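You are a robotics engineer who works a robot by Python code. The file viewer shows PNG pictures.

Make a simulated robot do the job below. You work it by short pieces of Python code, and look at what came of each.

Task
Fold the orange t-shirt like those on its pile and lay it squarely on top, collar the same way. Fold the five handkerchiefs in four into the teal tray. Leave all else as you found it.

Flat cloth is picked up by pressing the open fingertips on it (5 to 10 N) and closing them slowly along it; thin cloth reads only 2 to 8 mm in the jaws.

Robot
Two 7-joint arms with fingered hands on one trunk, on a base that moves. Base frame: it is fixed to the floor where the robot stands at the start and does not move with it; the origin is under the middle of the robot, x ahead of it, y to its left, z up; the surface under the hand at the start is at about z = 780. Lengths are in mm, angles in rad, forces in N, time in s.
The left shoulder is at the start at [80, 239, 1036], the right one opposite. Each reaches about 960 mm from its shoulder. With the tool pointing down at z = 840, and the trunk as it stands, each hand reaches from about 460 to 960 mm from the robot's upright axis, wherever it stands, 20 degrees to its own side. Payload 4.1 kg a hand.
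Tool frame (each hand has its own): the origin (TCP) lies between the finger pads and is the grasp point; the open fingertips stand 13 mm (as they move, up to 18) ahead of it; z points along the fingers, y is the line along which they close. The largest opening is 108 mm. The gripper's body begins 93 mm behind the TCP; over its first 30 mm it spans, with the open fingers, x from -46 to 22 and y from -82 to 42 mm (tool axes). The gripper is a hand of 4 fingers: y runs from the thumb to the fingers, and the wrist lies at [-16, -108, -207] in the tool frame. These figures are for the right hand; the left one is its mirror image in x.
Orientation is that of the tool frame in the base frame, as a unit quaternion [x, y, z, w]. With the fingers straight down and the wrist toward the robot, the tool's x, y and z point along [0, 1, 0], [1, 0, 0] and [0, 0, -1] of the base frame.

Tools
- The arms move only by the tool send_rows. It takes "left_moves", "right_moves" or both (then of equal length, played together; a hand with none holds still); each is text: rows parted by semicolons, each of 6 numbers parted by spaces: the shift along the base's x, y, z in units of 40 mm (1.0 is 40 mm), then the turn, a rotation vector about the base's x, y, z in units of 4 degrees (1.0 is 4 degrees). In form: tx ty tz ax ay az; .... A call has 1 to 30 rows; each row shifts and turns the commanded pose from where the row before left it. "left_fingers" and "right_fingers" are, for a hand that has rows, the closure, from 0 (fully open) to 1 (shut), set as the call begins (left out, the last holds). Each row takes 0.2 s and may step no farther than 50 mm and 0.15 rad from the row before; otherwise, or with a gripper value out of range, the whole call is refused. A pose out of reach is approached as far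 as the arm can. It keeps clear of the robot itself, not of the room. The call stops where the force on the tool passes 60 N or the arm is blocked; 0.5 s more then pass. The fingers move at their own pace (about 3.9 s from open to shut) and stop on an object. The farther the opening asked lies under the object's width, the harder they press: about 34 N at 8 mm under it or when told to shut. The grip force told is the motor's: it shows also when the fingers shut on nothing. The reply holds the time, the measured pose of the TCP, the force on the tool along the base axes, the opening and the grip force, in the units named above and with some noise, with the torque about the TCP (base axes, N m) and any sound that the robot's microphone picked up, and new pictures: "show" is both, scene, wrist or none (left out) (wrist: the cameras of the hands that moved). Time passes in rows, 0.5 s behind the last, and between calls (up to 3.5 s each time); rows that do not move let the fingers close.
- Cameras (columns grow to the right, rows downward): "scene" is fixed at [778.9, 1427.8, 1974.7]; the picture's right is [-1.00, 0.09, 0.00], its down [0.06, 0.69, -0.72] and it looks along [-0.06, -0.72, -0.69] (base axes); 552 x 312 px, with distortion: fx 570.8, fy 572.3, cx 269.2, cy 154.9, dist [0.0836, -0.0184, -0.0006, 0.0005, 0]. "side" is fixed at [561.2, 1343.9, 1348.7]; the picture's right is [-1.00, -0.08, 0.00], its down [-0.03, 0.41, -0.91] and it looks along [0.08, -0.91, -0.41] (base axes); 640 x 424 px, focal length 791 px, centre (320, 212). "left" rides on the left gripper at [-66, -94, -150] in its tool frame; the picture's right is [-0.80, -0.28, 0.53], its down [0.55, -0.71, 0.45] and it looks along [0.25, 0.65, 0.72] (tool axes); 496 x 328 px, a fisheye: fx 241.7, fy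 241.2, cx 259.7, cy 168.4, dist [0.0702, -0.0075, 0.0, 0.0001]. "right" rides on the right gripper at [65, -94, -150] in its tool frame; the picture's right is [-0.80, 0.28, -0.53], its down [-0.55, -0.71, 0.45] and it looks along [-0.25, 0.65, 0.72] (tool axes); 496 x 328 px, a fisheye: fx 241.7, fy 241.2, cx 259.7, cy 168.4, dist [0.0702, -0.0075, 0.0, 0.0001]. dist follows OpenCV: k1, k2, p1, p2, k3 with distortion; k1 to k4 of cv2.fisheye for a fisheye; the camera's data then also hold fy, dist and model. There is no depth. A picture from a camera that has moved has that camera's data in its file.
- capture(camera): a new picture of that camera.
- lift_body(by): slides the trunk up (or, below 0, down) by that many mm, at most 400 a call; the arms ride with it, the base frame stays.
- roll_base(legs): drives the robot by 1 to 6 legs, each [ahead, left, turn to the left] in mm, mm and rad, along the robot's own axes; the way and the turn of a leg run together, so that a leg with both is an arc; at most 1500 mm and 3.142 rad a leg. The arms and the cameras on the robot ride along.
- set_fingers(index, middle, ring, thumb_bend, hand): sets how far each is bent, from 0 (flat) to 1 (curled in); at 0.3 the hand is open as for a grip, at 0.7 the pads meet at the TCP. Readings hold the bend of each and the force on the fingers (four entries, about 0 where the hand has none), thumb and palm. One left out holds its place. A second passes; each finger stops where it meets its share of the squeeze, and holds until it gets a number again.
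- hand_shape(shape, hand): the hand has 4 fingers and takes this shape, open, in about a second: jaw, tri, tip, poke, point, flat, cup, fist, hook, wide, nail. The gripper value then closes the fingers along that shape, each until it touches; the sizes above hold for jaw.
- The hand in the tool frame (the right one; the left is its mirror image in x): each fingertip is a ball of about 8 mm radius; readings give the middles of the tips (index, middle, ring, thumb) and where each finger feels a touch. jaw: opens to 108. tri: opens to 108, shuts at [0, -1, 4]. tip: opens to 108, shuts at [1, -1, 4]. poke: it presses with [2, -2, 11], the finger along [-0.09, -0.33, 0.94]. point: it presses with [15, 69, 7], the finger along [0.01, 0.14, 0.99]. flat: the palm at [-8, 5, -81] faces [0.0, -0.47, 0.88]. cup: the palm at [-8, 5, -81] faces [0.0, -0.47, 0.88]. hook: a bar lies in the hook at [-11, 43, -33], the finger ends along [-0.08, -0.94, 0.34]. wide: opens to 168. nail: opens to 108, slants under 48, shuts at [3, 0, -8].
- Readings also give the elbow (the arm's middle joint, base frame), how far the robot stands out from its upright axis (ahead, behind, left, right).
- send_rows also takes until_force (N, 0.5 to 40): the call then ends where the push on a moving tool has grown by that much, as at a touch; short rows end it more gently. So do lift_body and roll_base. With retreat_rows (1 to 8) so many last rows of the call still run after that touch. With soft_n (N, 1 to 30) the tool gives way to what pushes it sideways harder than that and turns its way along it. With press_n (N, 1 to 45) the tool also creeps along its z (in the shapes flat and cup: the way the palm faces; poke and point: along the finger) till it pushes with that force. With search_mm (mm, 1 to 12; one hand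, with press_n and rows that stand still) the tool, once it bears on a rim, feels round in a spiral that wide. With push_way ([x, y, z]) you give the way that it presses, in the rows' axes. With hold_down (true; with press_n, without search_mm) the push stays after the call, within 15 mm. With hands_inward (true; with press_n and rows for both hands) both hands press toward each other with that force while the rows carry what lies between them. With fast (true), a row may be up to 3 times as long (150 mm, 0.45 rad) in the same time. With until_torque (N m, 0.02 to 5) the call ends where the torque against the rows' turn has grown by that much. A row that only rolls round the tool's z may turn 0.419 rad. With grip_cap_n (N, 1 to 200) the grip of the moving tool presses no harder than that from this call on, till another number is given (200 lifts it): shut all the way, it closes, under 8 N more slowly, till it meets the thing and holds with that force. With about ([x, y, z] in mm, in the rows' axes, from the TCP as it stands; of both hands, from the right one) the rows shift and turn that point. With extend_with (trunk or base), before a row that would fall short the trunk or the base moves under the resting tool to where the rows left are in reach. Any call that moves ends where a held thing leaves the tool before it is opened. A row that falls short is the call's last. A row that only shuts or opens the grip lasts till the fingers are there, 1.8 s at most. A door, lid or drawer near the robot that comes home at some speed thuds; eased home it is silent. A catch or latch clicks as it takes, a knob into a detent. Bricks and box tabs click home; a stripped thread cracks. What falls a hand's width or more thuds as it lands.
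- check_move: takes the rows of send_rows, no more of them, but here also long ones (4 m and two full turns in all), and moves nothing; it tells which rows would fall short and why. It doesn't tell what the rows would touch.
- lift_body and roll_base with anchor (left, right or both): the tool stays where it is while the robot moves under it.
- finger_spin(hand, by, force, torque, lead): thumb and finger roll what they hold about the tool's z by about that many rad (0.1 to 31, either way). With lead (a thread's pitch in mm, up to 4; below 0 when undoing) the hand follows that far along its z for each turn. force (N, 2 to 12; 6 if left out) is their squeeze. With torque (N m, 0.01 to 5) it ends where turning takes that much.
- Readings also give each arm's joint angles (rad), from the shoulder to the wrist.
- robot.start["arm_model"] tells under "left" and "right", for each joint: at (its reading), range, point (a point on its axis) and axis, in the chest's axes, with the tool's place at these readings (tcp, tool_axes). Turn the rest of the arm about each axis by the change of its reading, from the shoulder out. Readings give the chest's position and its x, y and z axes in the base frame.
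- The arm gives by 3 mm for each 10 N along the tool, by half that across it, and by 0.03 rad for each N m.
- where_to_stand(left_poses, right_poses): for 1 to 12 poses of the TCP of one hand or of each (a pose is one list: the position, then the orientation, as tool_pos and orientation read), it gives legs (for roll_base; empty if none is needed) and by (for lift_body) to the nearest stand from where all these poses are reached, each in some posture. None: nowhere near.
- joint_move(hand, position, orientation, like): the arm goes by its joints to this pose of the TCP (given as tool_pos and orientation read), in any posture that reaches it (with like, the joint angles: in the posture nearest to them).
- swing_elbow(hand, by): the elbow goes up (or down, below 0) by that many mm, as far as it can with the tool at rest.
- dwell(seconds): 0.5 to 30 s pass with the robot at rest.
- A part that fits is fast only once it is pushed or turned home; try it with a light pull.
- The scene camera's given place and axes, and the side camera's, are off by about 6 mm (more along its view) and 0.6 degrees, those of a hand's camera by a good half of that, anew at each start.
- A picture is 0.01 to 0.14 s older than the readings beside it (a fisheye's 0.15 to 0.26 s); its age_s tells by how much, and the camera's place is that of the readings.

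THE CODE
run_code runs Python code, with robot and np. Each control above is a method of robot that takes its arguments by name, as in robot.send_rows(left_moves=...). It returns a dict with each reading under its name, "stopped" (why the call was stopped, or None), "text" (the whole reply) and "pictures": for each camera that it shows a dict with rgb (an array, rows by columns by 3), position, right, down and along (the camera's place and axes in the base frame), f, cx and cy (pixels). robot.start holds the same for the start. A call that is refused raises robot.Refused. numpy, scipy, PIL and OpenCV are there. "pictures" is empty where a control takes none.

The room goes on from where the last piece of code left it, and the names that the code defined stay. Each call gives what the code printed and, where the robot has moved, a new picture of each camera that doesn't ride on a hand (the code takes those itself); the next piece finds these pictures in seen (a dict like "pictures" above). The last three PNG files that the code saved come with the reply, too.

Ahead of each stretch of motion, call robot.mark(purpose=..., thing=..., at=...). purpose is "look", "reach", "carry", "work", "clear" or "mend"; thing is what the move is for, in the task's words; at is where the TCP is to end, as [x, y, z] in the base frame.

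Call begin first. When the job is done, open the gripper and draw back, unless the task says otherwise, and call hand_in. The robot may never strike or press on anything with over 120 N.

Request:
begin()

```text
The code runs in /workdir/runs/start0.
t: 0.0
left_tool_pos: [548.7, 393.0, 917.1]
left_orientation: [0.707, 0.708, -0.001, 0.0]
left_wrist_force: [0.0, 0.0, 0.0]
left_wrist_torque: [0.0, 0.0, 0.0]
left_opening: 107.5
left_grasp_force: 0.0
left_shape: jaw
left_bend: [0.3, 0.3, 0.3, 0.3]
left_finger forces: [0.0, 0.0, 0.0, 0.0, 0.0, 0.0]
left_fingertips: [[-8.5, 60.9, 4.3], [10.3, 61.9, 3.7], [28.1, 62.6, 0.1], [7.2, -61.5, 2.2]]
left_joint angles: [0.471, 1.105, 0.017, 2.311, 1.056, -1.773, 0.768]
left_elbow: [228.0, 568.0, 905.0]
right_tool_pos: [666.7, -97.2, 914.8]
right_orientation: [0.707, 0.707, -0.002, -0.001]
right_wrist_force: [0.0, 0.0, 0.0]
right_wrist_torque: [0.0, 0.0, 0.0]
right_opening: 108.0
right_grasp_force: 0.1
right_shape: jaw
right_bend: [0.3, 0.3, 0.3, 0.3]
right_finger forces: [0.0, 0.0, 0.0, 0.1, 0.1, 0.0]
right_fingertips: [[8.9, 60.6, 3.4], [-10.3, 62.8, 4.5], [-28.2, 62.2, -0.3], [-7.2, -60.8, 1.6]]
right_joint angles: [1.48, 0.888, -1.07, 1.669, -2.03, 1.452, -2.063]
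right_elbow: [425.0, -419.0, 1094.0]
trunk travel left (down, up): [-540.0, 400.0]
robot x, y, heading: [3.1, 1.0, -0.004]
stands out: [750.0, 290.0, 650.0, 490.0]
chest position: [4.2, 1.0, 1033.1]
chest axes: [[1.0, 0.0, -0.004], [0.0, 1.0, -0.001], [0.004, 0.001, 1.0]]
at 0 s; pictures: scene, side
```

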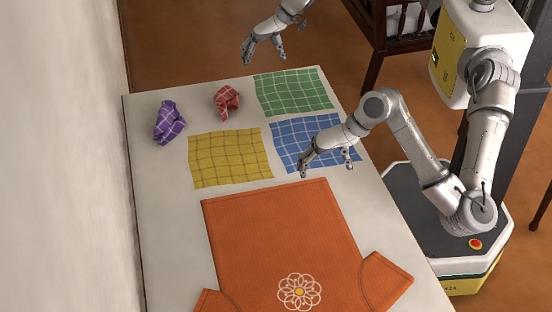

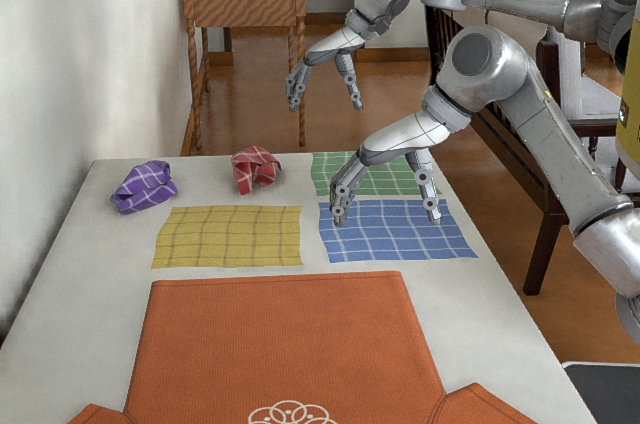

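```python
import numpy as np, cv2
from PIL import Image
print(robot.start.keys())
for k,v in robot.start.items():
    if k not in ('pictures','text'): print(k, v)
for k,p in robot.start['pictures'].items():
    print(k,{a:b for a,b in p.items() if a!='rgb'})
def save(p,name,s=2):
    im=Image.fromarray(p['rgb'] if isinstance(p,dict) else p)
    im=im.resize((int(im.width*s),int(im.height*s)),Image.LANCZOS); im.save(name)
L=robot.capture(camera='left'); R=robot.capture(camera='right')
print(L.keys())
for k,p in list(L['pictures'].items())+list(R['pictures'].items()):
    print(k,{a:b for a,b in p.items() if a!='rgb'})
    save(p,k+'.png')
```

```text
dict_keys(['stopped', 'text', 't', 'left_tool_pos', 'left_orientation', 'left_wrist_force', 'left_wrist_torque', 'left_opening', 'left_grasp_force', 'left_shape', 'left_bend', 'left_finger forces', 'left_fingertips', 'left_joint angles', 'left_elbow', 'right_tool_pos', 'right_orientation', 'right_wrist_force', 'right_wrist_torque', 'right_opening', 'right_grasp_force', 'right_shape', 'right_bend', 'right_finger forces', 'right_fingertips', 'right_joint angles', 'right_elbow', 'trunk travel left (down, up)', 'robot x, y, heading', 'stands out', 'chest position', 'chest axes', 'pictures', 'arm_model'])
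stopped None
t 0.0
left_tool_pos [548.7, 393.0, 917.1]
left_orientation [0.707, 0.708, -0.001, 0.0]
left_wrist_force [0.0, 0.0, 0.0]
left_wrist_torque [0.0, 0.0, 0.0]
left_opening 107.5
left_grasp_force 0.0
left_shape jaw
left_bend [0.3, 0.3, 0.3, 0.3]
left_finger forces [0.0, 0.0, 0.0, 0.0, 0.0, 0.0]
left_fingertips [[-8.5, 60.9, 4.3], [10.3, 61.9, 3.7], [28.1, 62.6, 0.1], [7.2, -61.5, 2.2]]
left_joint angles [0.471, 1.105, 0.017, 2.311, 1.056, -1.773, 0.768]
left_elbow [228.0, 568.0, 905.0]
right_tool_pos [666.7, -97.2, 914.8]
right_orientation [0.707, 0.707, -0.002, -0.001]
right_wrist_force [0.0, 0.0, 0.0]
right_wrist_torque [0.0, 0.0, 0.0]
right_opening 108.0
right_grasp_force 0.1
right_shape jaw
right_bend [0.3, 0.3, 0.3, 0.3]
right_finger forces [0.0, 0.0, 0.0, 0.1, 0.1, 0.0]
right_fingertips [[8.9, 60.6, 3.4], [-10.3, 62.8, 4.5], [-28.2, 62.2, -0.3], [-7.2, -60.8, 1.6]]
right_joint angles [1.48, 0.888, -1.07, 1.669, -2.03, 1.452, -2.063]
right_elbow [425.0, -419.0, 1094.0]
trunk travel left (down, up) [-540.0, 400.0]
robot x, y, heading [3.1, 1.0, -0.004]
stands out [750.0, 290.0, 650.0, 490.0]
chest position [4.2, 1.0, 1033.1]
chest axes [[1.0, 0.0, -0.004], [0.0, 1.0, -0.001], [0.004, 0.001, 1.0]]
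arm_model {'left': {'at': [0.47089, 1.10444, 0.01815, 2.31064, 1.05558, -1.77256, 0.76829], 'range': [[-1.15192, 2.96706], [-0.40143, 2.56563], [-2.56563, 2.56563], [0.03491, 2.51327], [-2.86234, 2.86234], [-2.00713, 2.00713], [-3.00197, 3.00197]], 'point': [[65.8, 164.6, 0.7], [75.7, 237.5, 3.1], [112.0, 337.6, -40.0], [224.6, 567.2, -126.4], [297.1, 512.9, -63.6], [431.6, 407.1, 95.7], [465.0, 407.1, 52.0]], 'axis': [[0.0012, -0.955, -0.2965], [0.8894, -0.1345, 0.4368], [-0.3161, -0.8713, 0.3754], [0.3462, -0.4743, -0.8094], [-0.4392, 0.6804, -0.5866], [-0.5508, -0.7198, -0.4225], [-0.6074, -0.0016, 0.7944]], 'slides': [False, False, False, False, False, False, False], 'tcp': [541.3, 391.2, -110.5], 'tool_axes': [[-0.0017, 1.0, 0.0006], [1.0, 0.0017, 0.007], [0.007, 0.0007, -1.0]]}, 'right': {'at': [1.47934, 0.88872, -1.07076, 1.66784, -2.02947, 1.45159, -2.06333], 'range': [[-1.15192, 2.96706], [-0.40143, 2.56563], [-2.56563, 2.56563], [0.03491, 2.51327], [-2.86234, 2.86234], [-2.00713, 2.00713], [-3.00197, 3.00197]], 'point': [[65.8, -166.7, 0.4], [87.4, -234.5, 19.3], [182.5, -298.0, 30.1], [421.0, -420.2, 61.8], [495.7, -342.6, 85.5], [550.0, -115.4, 93.6], [583.3, -115.4, 49.8]], 'axis': [[-0.0012, -0.9556, 0.2946], [-0.0875, -0.2933, -0.952], [0.8278, -0.5531, 0.0943], [-0.1889, -0.1165, 0.9751], [0.4456, 0.8747, 0.1908], [-0.701, 0.4734, -0.5334], [0.6059, 0.0008, -0.7955]], 'slides': [False, False, False, False, False, False, False], 'tcp': [659.3, -99.0, -112.8], 'tool_axes': [[0.0, 1.0, 0.0011], [1.0, 0.0, 0.0051], [0.0051, 0.0011, -1.0]]}}
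scene {'position': array([ 778.9, 1427.8, 1974.7]), 'right': array([-0.9963,  0.0864,  0.    ]), 'down': array([ 0.06  ,  0.6917, -0.7197]), 'along': array([-0.0622, -0.717 , -0.6943]), 'f': 570.8, 'cx': 269.2, 'cy': 154.9, 'fy': 572.3, 'dist': array([ 0.0836, -0.0184, -0.0006,  0.0005,  0.    ]), 'model': 'radial', 'age_s': 0.082}
right {'position': array([ 574.1,  -31.7, 1066. ]), 'right': array([ 0.2829, -0.7979,  0.5322]), 'down': array([-0.7075, -0.5482, -0.4459]), 'along': array([ 0.6476, -0.2504, -0.7197]), 'f': 241.7, 'cx': 259.7, 'cy': 168.4, 'fy': 241.2, 'dist': array([ 0.0702, -0.0075,  0.    ,  0.0001]), 'model': 'fisheye', 'age_s': 0.183}
left {'position': array([ 454.6,  326.7, 1068.5]), 'right': array([-0.2832, -0.7983, -0.5315]), 'down': array([-0.7058,  0.5487, -0.448 ]), 'along': array([ 0.6493,  0.2482, -0.7189]), 'f': 241.7, 'cx': 259.7, 'cy': 168.4, 'fy': 241.2, 'dist': array([ 0.0702, -0.0075,  0.    ,  0.0001]), 'model': 'fisheye', 'age_s': 0.254}
side {'position': array([ 561.2, 1343.9, 1348.7]), 'right': array([-0.9965, -0.0842,  0.    ]), 'down': array([-0.0348,  0.4124, -0.9103]), 'along': array([ 0.0766, -0.9071, -0.4139]), 'f': 791.2, 'cx': 320.0, 'cy': 212.0, 'age_s': 0.09}
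dict_keys(['stopped', 'text', 'taken', 'pictures'])
left {'position': array([ 454.6,  326.7, 1068.5]), 'right': array([-0.2832, -0.7983, -0.5315]), 'down': array([-0.7058,  0.5487, -0.448 ]), 'along': array([ 0.6493,  0.2482, -0.7189]), 'f': 241.7, 'cx': 259.7, 'cy': 168.4, 'fy': 241.2, 'dist': array([ 0.0702, -0.0075,  0.    ,  0.0001]), 'model': 'fisheye', 'age_s': 0.254}
right {'position': array([ 574.1,  -31.7, 1066. ]), 'right': array([ 0.2829, -0.7979,  0.5322]), 'down': array([-0.7075, -0.5482, -0.4459]), 'along': array([ 0.6476, -0.2504, -0.7197]), 'f': 241.7, 'cx': 259.7, 'cy': 168.4, 'fy': 241.2, 'dist': array([ 0.0702, -0.0075,  0.    ,  0.0001]), 'model': 'fisheye', 'age_s': 0.183}
at 0 s; pictures: left.png, right.png
```

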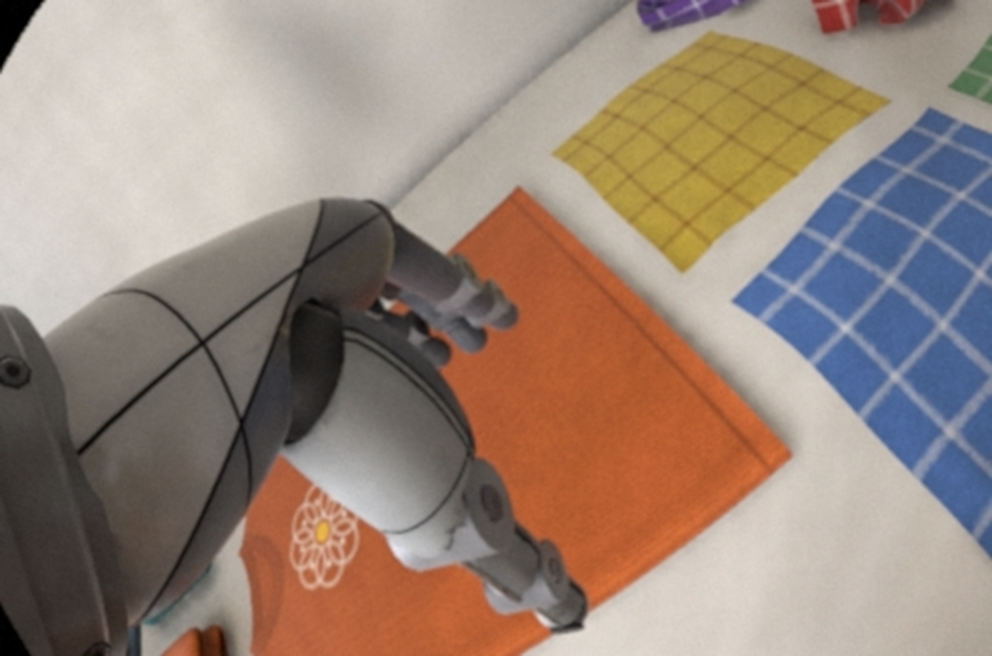

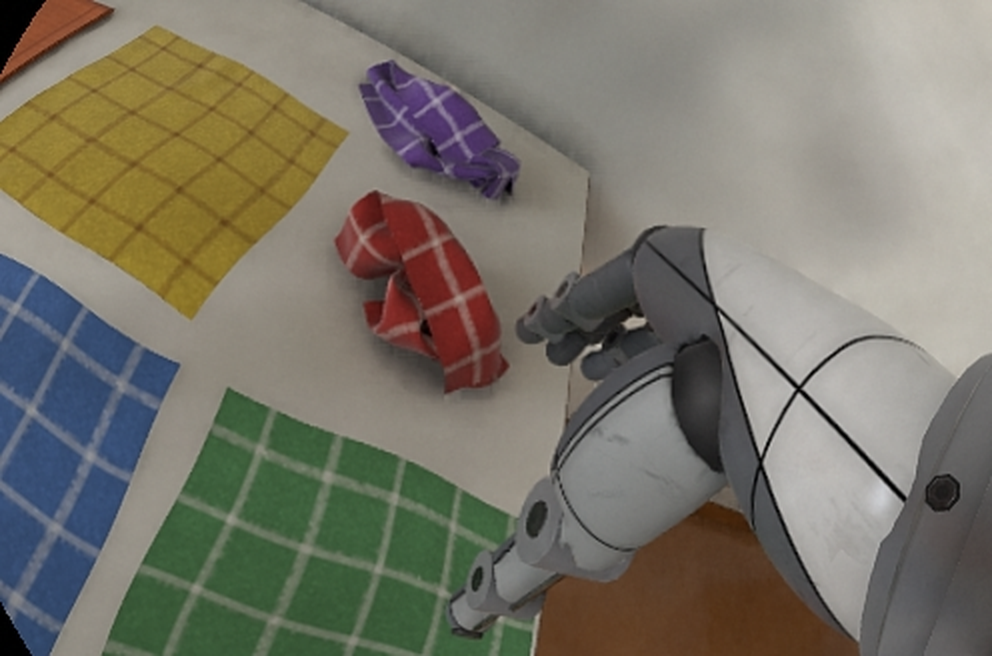

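```python
from scipy.spatial.transform import Rotation as Rot
from PIL import ImageDraw
def proj(p,P):
    P=np.asarray(P,float); d=P-p['position']
    x=d@p['right']; y=d@p['down']; z=d@p['along']
    fx=p['f']; fy=p.get('fy',fx); m=p.get('model')
    if m=='fisheye':
        r=np.hypot(x,y); th=np.arctan2(r,z); k=p['dist']
        td=th*(1+k[0]*th**2+k[1]*th**4+k[2]*th**6+k[3]*th**8)
        s=td/np.maximum(r,1e-9); u=x*s; v=y*s
        bad=th>1.45
    else:
        bad=z<=1
        z=np.maximum(z,1); u=x/z; v=y/z
        if m=='radial':
            k1,k2,p1,p2,k3=p['dist']; r2=u*u+v*v
            bad=bad|(r2>1)
            g=1+k1*r2+k2*r2**2+k3*r2**3
            u,v=u*g+2*p1*u*v+p2*(r2+2*u*u), v*g+p1*(r2+2*v*v)+2*p2*u*v
    U=np.where(bad,-1e4,fx*u+p['cx']); V=np.where(bad,-1e4,fy*v+p['cy'])
    return np.stack([U,V],-1)
def ray(p,uv):
    fx=p['f']; fy=p.get('fy',fx); m=p.get('model')
    K=np.array([[fx,0,p['cx']],[0,fy,p['cy']],[0,0,1.]])
    pt=np.array(uv,float).reshape(1,1,2)
    if m=='fisheye':
        a=(uv[0]-p['cx'])/fx; b=(uv[1]-p['cy'])/fy; td=np.hypot(a,b); k=p['dist']; th=td
        for i in range(30): th=td/(1+k[0]*th**2+k[1]*th**4+k[2]*th**6+k[3]*th**8)
        s=np.sin(th)/max(td,1e-9); d=np.array([a*s,b*s,np.cos(th)])
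    elif m=='radial':
        q=cv2.undistortPoints(pt,K,np.array(p['dist'],float)).ravel(); d=np.array([q[0],q[1],1])
    else: d=np.array([(uv[0]-p['cx'])/fx,(uv[1]-p['cy'])/fy,1])
    d=d[0]*p['right']+d[1]*p['down']+d[2]*p['along']; return d/np.linalg.norm(d)
def back(p,uv,z=780):
    d=ray(p,uv); t=(z-p['position'][2])/d[2]; return p['position']+t*d
def tri(obs):
    A=np.zeros((3,3));b=np.zeros(3)
    for p,uv in obs:
        d=ray(p,uv); M=np.eye(3)-np.outer(d,d); A+=M; b+=M@p['position']
    X=np.linalg.solve(A,b); return X,[float(np.linalg.norm(np.cross(X-p['position'],ray(p,uv)))) for p,uv in obs]
def top(p,xr=(300,1150),yr=(-300,1700),z=780,s=0.6,name=None,grid=100,marks=[]):
    # picture: up = +x, left = +y
    H=int((xr[1]-xr[0])*s); W=int((yr[1]-yr[0])*s)
    X=xr[1]-(np.arange(H)+.5)/s; Y=yr[1]-(np.arange(W)+.5)/s
    XX,YY=np.meshgrid(X,Y,indexing='ij')
    uv=proj(p,np.stack([XX,YY,np.full_like(XX,z)],-1)).astype(np.float32)
    im=cv2.remap(p['rgb'],uv[...,0],uv[...,1],cv2.INTER_CUBIC)
    I=Image.fromarray(im)
    if grid:
        D=ImageDraw.Draw(I,'RGBA')
        for x in range(int(np.ceil(xr[0]/grid)*grid),int(xr[1])+1,grid):
            r=(xr[1]-x)*s; D.line([(0,r),(W,r)],fill=(0,255,255,70)); D.text((2,r+1),str(x),fill=(0,0,0,255)); D.text((W-28,r+1),str(x),fill=(255,255,255,255))
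        for y in range(int(np.ceil(yr[0]/grid)*grid),int(yr[1])+1,grid):
            c=(yr[1]-y)*s; D.line([(c,0),(c,H)],fill=(0,255,255,70)); D.text((c+2,2),str(y),fill=(0,0,0,255)); D.text((c+2,H-12),str(y),fill=(255,255,255,255))
        for m in marks:
            r=(xr[1]-m[0])*s; c=(yr[1]-m[1])*s; D.ellipse([c-3,r-3,c+3,r+3],outline=(255,0,255,255))
    if name: I.save(name)
    return I
def stack(ims,name,horiz=False):
    if horiz:
        O=Image.new('RGB',(sum(i.width for i in ims),max(i.height for i in ims))); x=0
        for i in ims: O.paste(i,(x,0)); x+=i.width
    else:
        O=Image.new('RGB',(max(i.width for i in ims),sum(i.height for i in ims))); y=0
        for i in ims: O.paste(i,(0,y)); y+=i.height
    O.save(name)
P0=robot.start['pictures']
stack([top(P0['scene'],yr=(-300,1200),s=.8),top(P0['side'],yr=(-300,1200),s=.8)],'a.png')
stack([top(P0['left'],yr=(-300,1700),s=.6),top(P0['right'],yr=(-300,1700),s=.6)],'b.png')
save(P0['scene'],'c.png',2.5)
```

```text
at 0 s; pictures: a.png, b.png, c.png
```

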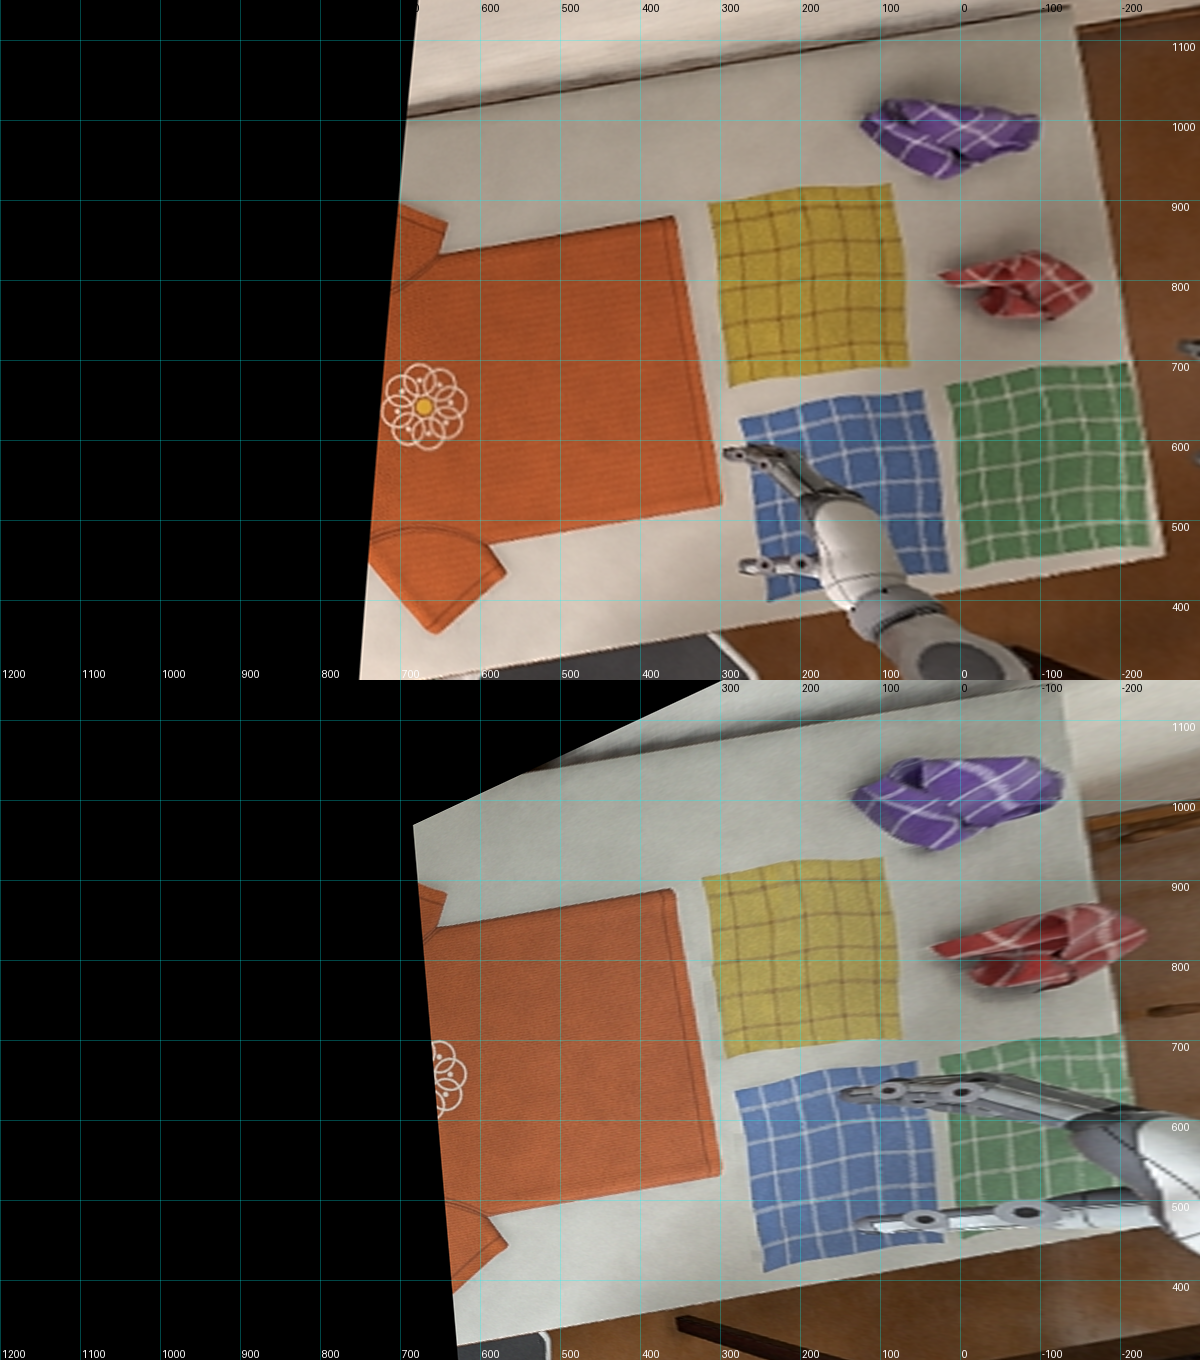

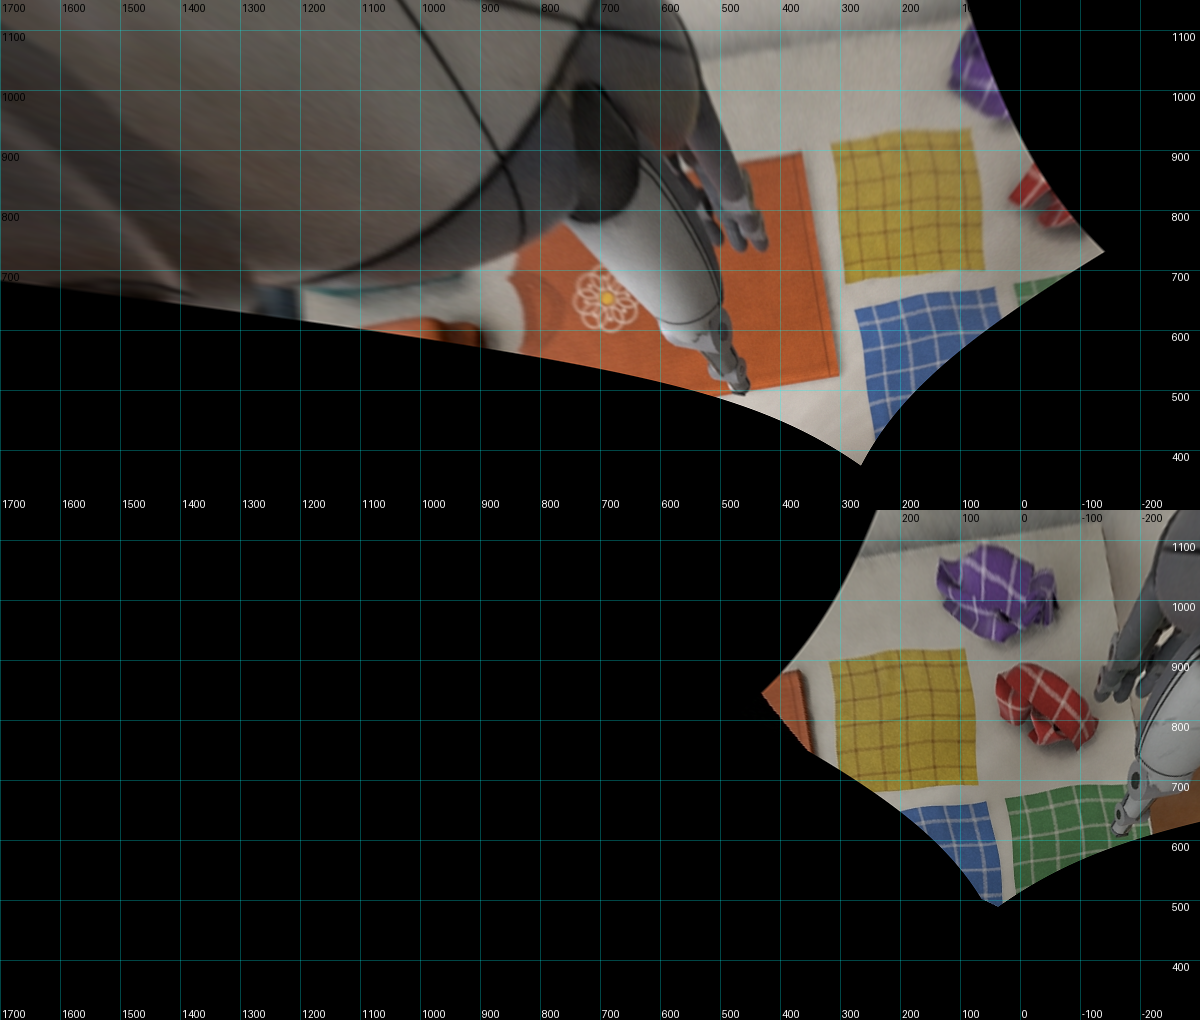

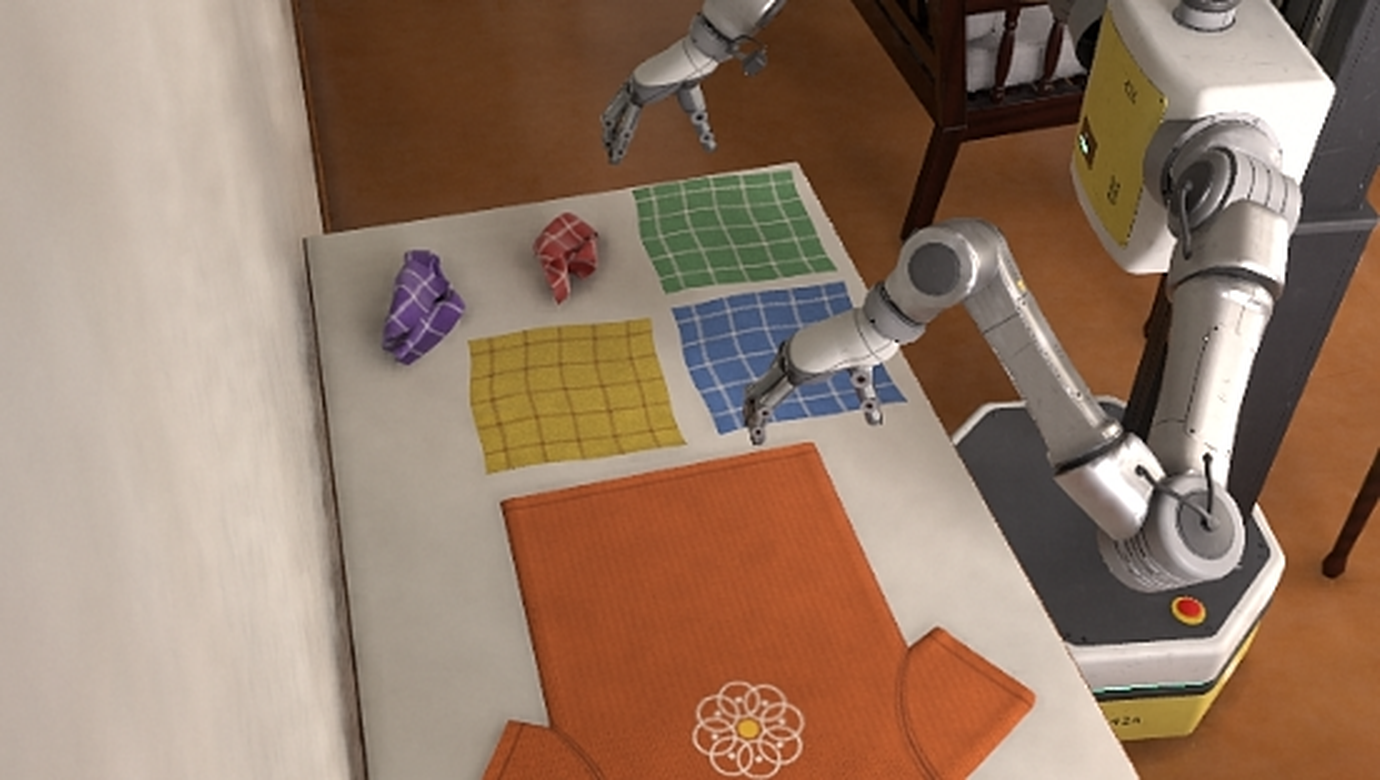

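```python
sc=P0['scene']; sd=P0['side']
for n,uv in dict(nearR=(797,162),farR=(303,239),near2=(1138,779),far2=(368,779)).items():
    print(n,back(sc,np.array(uv)/2.5-.3).round())
print('leg',back(sc,np.array((1333,575))/2.5,0).round(),'bench leg',back(sc,np.array((910,240))/2.5,0).round())
for z in (250,300,350):
    print(z,[back(sc,np.array(u)/2.5,z).round().tolist() for u in [(980,405),(1283,555),(1230,665),(1090,680),(1120,398)]])
# shared points
pts={'hemN':[(sc,np.array((815,443))/2.5-.3),(sd,(400,270.5)),(P0['left'],np.array((791,455))/2-.25)],
     'hemF':[(sc,np.array((501,501))/2.5-.3),(sd,(152,281)),(P0['left'],np.array((518,186))/2-.25),(P0['right'],np.array((113,9))/2-.25)],
     'yNL':[(sc,np.array((686,443))/2.5-.3),(sd,(303,264)),(P0['left'],np.array((684,272))/2-.25)],
     'yFL':[(sc,np.array((486,473))/2.5-.3),(sd,(151,267)),(P0['left'],np.array((553,154))/2-.25),(P0['right'],np.array((156,26))/2-.25)],
     'yNR':[(sc,np.array((650,318))/2.5-.3),(sd,(301,206)),(P0['left'],np.array((890,102))/2-.25),(P0['right'],np.array((192,319))/2-.25)],
     'yFR':[(sc,np.array((469,341))/2.5-.3),(sd,(173,206)),(P0['left'],np.array((711,31))/2-.25),(P0['right'],np.array((348,132))/2-.25)]}
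for n,o in pts.items():
    X,e=tri(o); print(n,X.round(1),np.round(e,1))
# camera in tool frame
def Rq(q): return Rot.from_quat(q).as_matrix()
CAM={}
for h in ('left','right'):
    Rt=Rq(robot.start[h+'_orientation']); t=np.array(robot.start[h+'_tool_pos']); p=P0[h]
    CAM[h]=(Rt.T@(p['position']-t),Rt.T@p['right'],Rt.T@p['down'],Rt.T@p['along']); print(h,CAM[h])
R0=np.array([[0,1,0],[1,0,0],[0,0,-1.]]).T
def Rz(deg): return Rot.from_euler('z',deg,degrees=True).as_matrix()
def camat(h,pos,Rt):
    p=dict(P0[h]); c=CAM[h]; p['position']=np.array(pos)+Rt@c[0]; p['right']=Rt@c[1]; p['down']=Rt@c[2]; p['along']=Rt@c[3]; return p
ims=[top(camat('left',pos,Rz(yaw)@R0),xr=(-300,1150),yr=(0,1800),s=.33,grid=200) for pos,yaw in [((450,800,1020),60),((380,850,1020),75),((450,900,1050),45),((350,950,1020),45)]]
stack(ims[:2],'a.png',True); stack(ims[2:],'b.png',True)
```

```text
nearR [ 455. -255.  780.]
farR [1143. -135.  780.]
near2 [287. 752. 780.]
far2 [1001.  692.  780.]
leg [-493.  -49.    0.] bench leg [   37. -1034.     0.]
250 [[105.0, -264.0, 250.0], [-274.0, 95.0, 250.0], [-120.0, 285.0, 250.0], [85.0, 295.0, 250.0], [-136.0, -261.0, 250.0]]
300 [[124.0, -215.0, 300.0], [-243.0, 134.0, 300.0], [-94.0, 318.0, 300.0], [105.0, 328.0, 300.0], [-110.0, -212.0, 300.0]]
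350 [[144.0, -166.0, 350.0], [-213.0, 172.0, 350.0], [-68.0, 351.0, 350.0], [125.0, 361.0, 350.0], [-83.0, -163.0, 350.0]]
hemN [523.5 302.9 783.6] [5.9 6.3 0.9]
hemF [882.8 364.5 785.2] [4.6 5.6 3.6 3.6]
yNL [671.6 291.  783.6] [5.6 4.9 2.2]
yFL [899.  316.2 781.2] [3.4 4.9 3.8 3.5]
yNR [695.2  67.2 781. ] [4.3 8.5 4.5 3.7]
yFR [921.9  91.2 781.9] [3.4 6.3 5.7 4.1]
left (array([ -66.3806116 ,  -94.40759973, -151.17301186]), array([-0.79714714, -0.28357521,  0.53302807]), array([ 0.55032997, -0.70438993,  0.4482199 ]), array([0.24829651, 0.6506661 , 0.71763042]))
right (array([  65.28635205,  -93.24094386, -150.89820617]), array([-0.79865281,  0.28064158, -0.53226653]), array([-0.54756664, -0.70559992,  0.44967303]), array([-0.24938373,  0.6506488 ,  0.71729904]))
at 0 s; pictures: a.png, b.png
```

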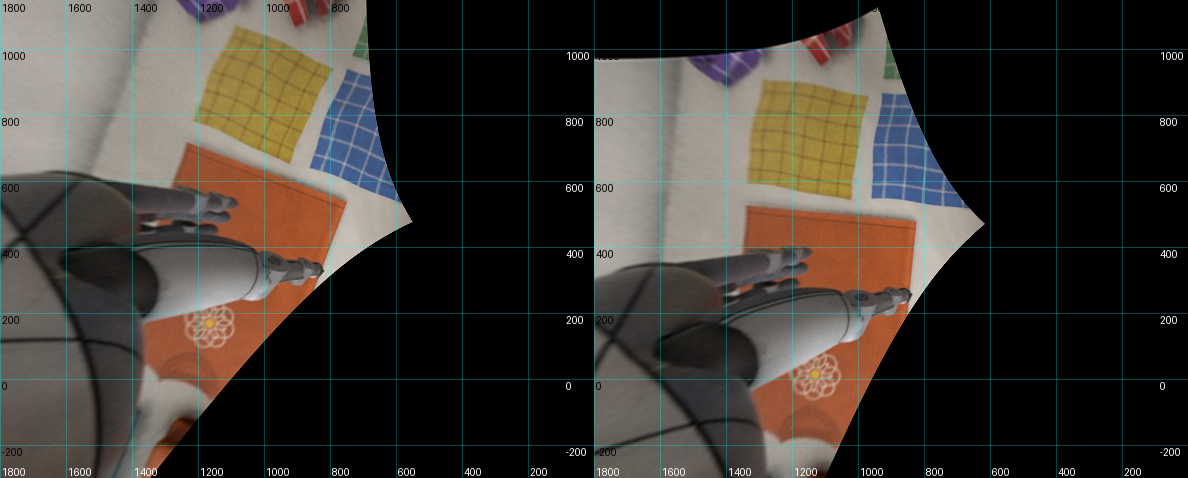

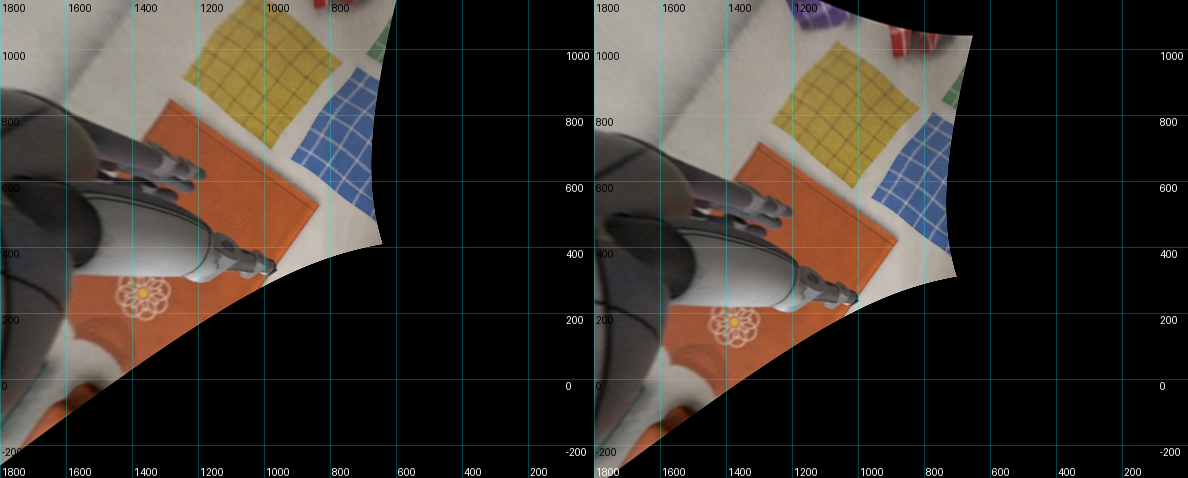

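```python
from scipy.spatial.transform import Slerp, RotationSpline
from scipy.interpolate import CubicSpline, PchipInterpolator
TA=9.6; TO=np.array([457.,-255.,0]); RT=Rz(TA); ZT=780.
def W(a,b,h=0): return TO+RT@np.array([a,b,0.])+np.array([0,0,ZT+h])
def T(P):
    P=np.asarray(P,float); q=(P-TO)@RT; q[...,2]-=ZT; return q
def O(yaw=0,tilt=0,roll=0):
    # yaw to the left (table frame); tilt>0: fingers lean along tool y (away from wrist); roll about tool y
    return Rz(TA+yaw)@Rot.from_euler('y',-tilt,degrees=True).as_matrix()@Rot.from_euler('x',roll,degrees=True).as_matrix()@R0
S=dict(robot.start); LOG=[]
def upd(r):
    for k,v in r.items():
        if k not in('pictures',): S[k]=v
    return r
def pose(h): return np.array(S[h+'_tool_pos'],float),Rq(S[h+'_orientation'])
def brief(r=None):
    r=r or S
    print('t',S['t'],'stopped',r.get('stopped'))
    for h in('left','right'):
        p,Rm=pose(h); y=RT.T@Rm[:,1]
        print(' ',h,'T',T(p).round(1),'yaw %.1f'%np.degrees(np.arctan2(y[1],y[0])),'z',(RT.T@Rm[:,2]).round(2),'F',S[h+'_wrist_force'],'open',S[h+'_opening'],'grip',S[h+'_grasp_force'],'ff',S[h+'_finger forces'],'elbow',T(S[h+'_elbow']).round())
def path(start,wps,n=None,v=40,w=0.12,ease=True):
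    P=np.array([start[0]]+[np.array(x[0],float) for x in wps]); Rs=Rot.from_matrix([start[1]]+[x[1] for x in wps])
    d=np.array([max(np.linalg.norm(P[i+1]-P[i])/v,(Rs[i+1]*Rs[i].inv()).magnitude()/w,1e-3) for i in range(len(wps))])
    s=np.r_[0,np.cumsum(d)]
    if n is None: return max(1,int(np.ceil(s[-1]*(1.15 if ease else 1)-1e-6)))
    f=PchipInterpolator(s,P) ; sl=Slerp(s,Rs)
    u=np.arange(n+1)/n
    if ease and n>=4:
        vel=np.ones(n); vel[0]=vel[-1]=.55; u=np.r_[0,np.cumsum(vel)]/vel.sum()
    u=np.clip(u*s[-1],0,s[-1])
    return f(u),sl(u)
def torows(P,Rs):
    out=[]
    for i in range(len(P)-1):
        out.append(np.r_[(P[i+1]-P[i])/40,np.degrees((Rs[i+1]*Rs[i].inv()).as_rotvec())/4])
    return np.array(out)
def txt(rows): return '; '.join(' '.join('%.4f'%x for x in r) for r in rows)
def plan(left=None,right=None,v=40,w=0.12,n=None,ease=True,start={}):
    H={h:x for h,x in(('left',left),('right',right)) if x is not None}
    st={h:start.get(h,pose(h)) for h in H}
    if n is None: n=max(path(st[h],x,None,v,w,ease) for h,x in H.items())
    while True:
        rows={h:torows(*path(st[h],x,n,v,w,ease)) for h,x in H.items()}
        if all(np.linalg.norm(r[:,:3],axis=1).max()*40<49.5 and np.radians(np.linalg.norm(r[:,3:],axis=1).max()*4)<.148 for r in rows.values()): return rows
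        n+=1
def chk(rows):
    r=robot.check_move(**{h+'_moves':txt(x) for h,x in rows.items()}); return r['text']
def send(rows,lf=None,rf=None,**kw):
    a={h+'_moves':txt(x) for h,x in rows.items()}
    if lf is not None:a['left_fingers']=lf
    if rf is not None:a['right_fingers']=rf
    r=upd(robot.send_rows(**a,**kw)); LOG.append(r['text']); return r
def ttop(p,ar=(-50,750),br=(-50,1500),h=0,s=.8,name=None,grid=100,marks=[],lines=[]):
    Hh=int((ar[1]-ar[0])*s); Wd=int((br[1]-br[0])*s)
    A=ar[1]-(np.arange(Hh)+.5)/s; B=br[1]-(np.arange(Wd)+.5)/s
    AA,BB=np.meshgrid(A,B,indexing='ij')
    Pw=np.stack([AA,BB,np.full_like(AA,h+ZT)],-1)@RT.T+TO
    uv=proj(p,Pw).astype(np.float32)
    I=Image.fromarray(cv2.remap(p['rgb'],uv[...,0],uv[...,1],cv2.INTER_CUBIC))
    if grid:
        D=ImageDraw.Draw(I,'RGBA')
        for x in range(int(np.ceil(ar[0]/grid)*grid),int(ar[1])+1,grid):
            r=(ar[1]-x)*s; D.line([(0,r),(Wd,r)],fill=(0,255,255,60)); D.text((2,r+1),str(x),fill=(0,0,0,255)); D.text((Wd-28,r+1),str(x),fill=(255,255,255,255))
        for y in range(int(np.ceil(br[0]/grid)*grid),int(br[1])+1,grid):
            c=(br[1]-y)*s; D.line([(c,0),(c,Hh)],fill=(0,255,255,60)); D.text((c+2,2),str(y),fill=(0,0,0,255)); D.text((c+2,Hh-12),str(y),fill=(255,255,255,255))
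        for m in marks:
            r=(ar[1]-m[0])*s; c=(br[1]-m[1])*s; D.ellipse([c-3,r-3,c+3,r+3],outline=(255,0,255,255))
        for l in lines:
            D.line([((br[1]-m[1])*s,(ar[1]-m[0])*s) for m in l],fill=(255,0,255,200))
    if name: I.save(name)
    return I
def cap(c): return robot.capture(camera=c)['pictures'][c]
tgt=np.array([330,840,1000.])
rows=plan(left=[(tgt,O(60))]); print(len(rows['left']),chk(rows))
robot.mark(purpose='look',thing='pile of t-shirts and teal tray',at=tgt.tolist())
r=send(rows); brief(r)
Lk1=cap('left'); save(Lk1,'a.png',2.5); ttop(Lk1,br=(600,1600),s=1.1,name='b.png')
```

```text
15 every row is in reach
left fingertips at the last pose, as now bent (base frame): [[359.0, 893.0, 997.0], [341.0, 901.0, 998.0], [325.0, 907.0, 1002.0], [301.0, 784.0, 999.0]]
t 3.5 stopped None
  left T [  57.9 1100.4  220.4] yaw 59.8 z [ 0.  0. -1.] F [1.5, -0.6, -0.2] open 107.5 grip 0.0 ff [0.0, 0.0, 0.0, 0.0, 0.0, 0.1] elbow [-272.  933.  217.]
  right T [233.1 120.5 134.8] yaw -9.6 z [-0. -0. -1.] F [0.4, 1.3, -1.6] open 108.0 grip 0.1 ff [0.0, 0.1, 0.0, 0.0, 0.0, 0.1] elbow [ -59. -156.  314.]
at 4 s; pictures: scene, side, a.png, b.png
```

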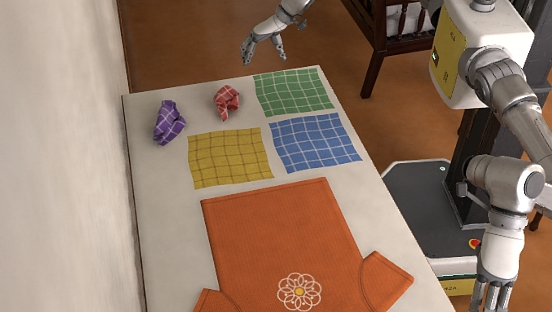

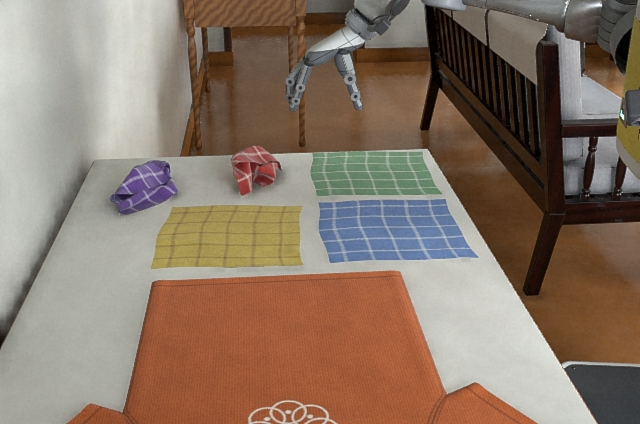

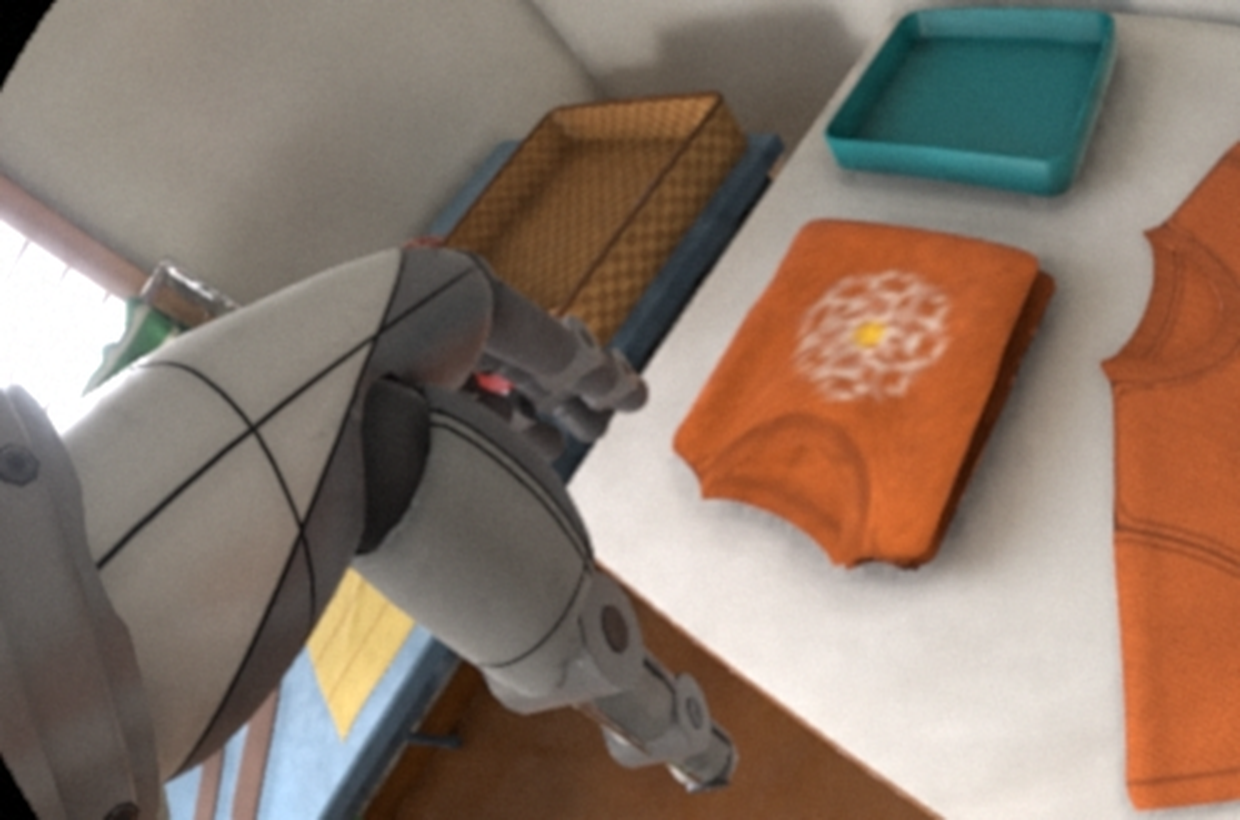

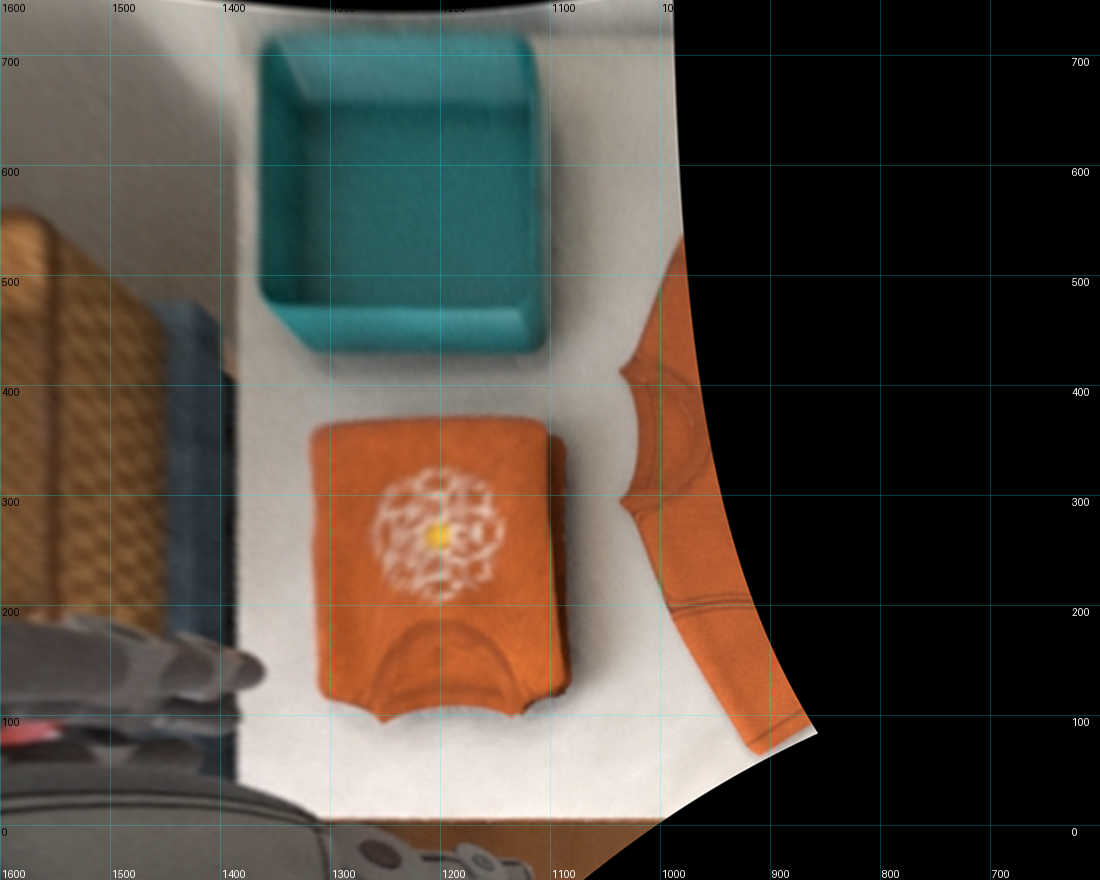

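```python
def capavg(c,n=6):
    ps=[cap(c) for i in range(n)]; p=dict(ps[-1]); p['rgb']=np.mean([q['rgb'].astype(float) for q in ps],0).round().astype(np.uint8); return p
def crop(p,box,s=5,name=None,sharp=0,gain=1):
    im=p['rgb'][box[1]:box[3],box[0]:box[2]].astype(np.float32)
    im=cv2.resize(im,None,fx=s,fy=s,interpolation=cv2.INTER_CUBIC)
    if sharp: im=im+sharp*(im-cv2.GaussianBlur(im,(0,0),s*1.2))
    I=Image.fromarray(np.clip(im*gain,0,255).astype(np.uint8))
    if name: I.save(name)
    return I
Lk1=capavg('left',10)
crop(Lk1,(255,70,496,250),5,'a.png',1.0,1.2)
SC1=capavg('scene',8); SD1=capavg('side',8); RK1=capavg('right',8)
crop(SD1,(40,255,560,424),2.5,'b.png',0.3)
stack([ttop(SC1,br=(-50,1100),s=1.1),ttop(SD1,br=(-50,1100),s=1.1)],'c.png')
```

```text
at 4 s; pictures: a.png, b.png, c.png
```

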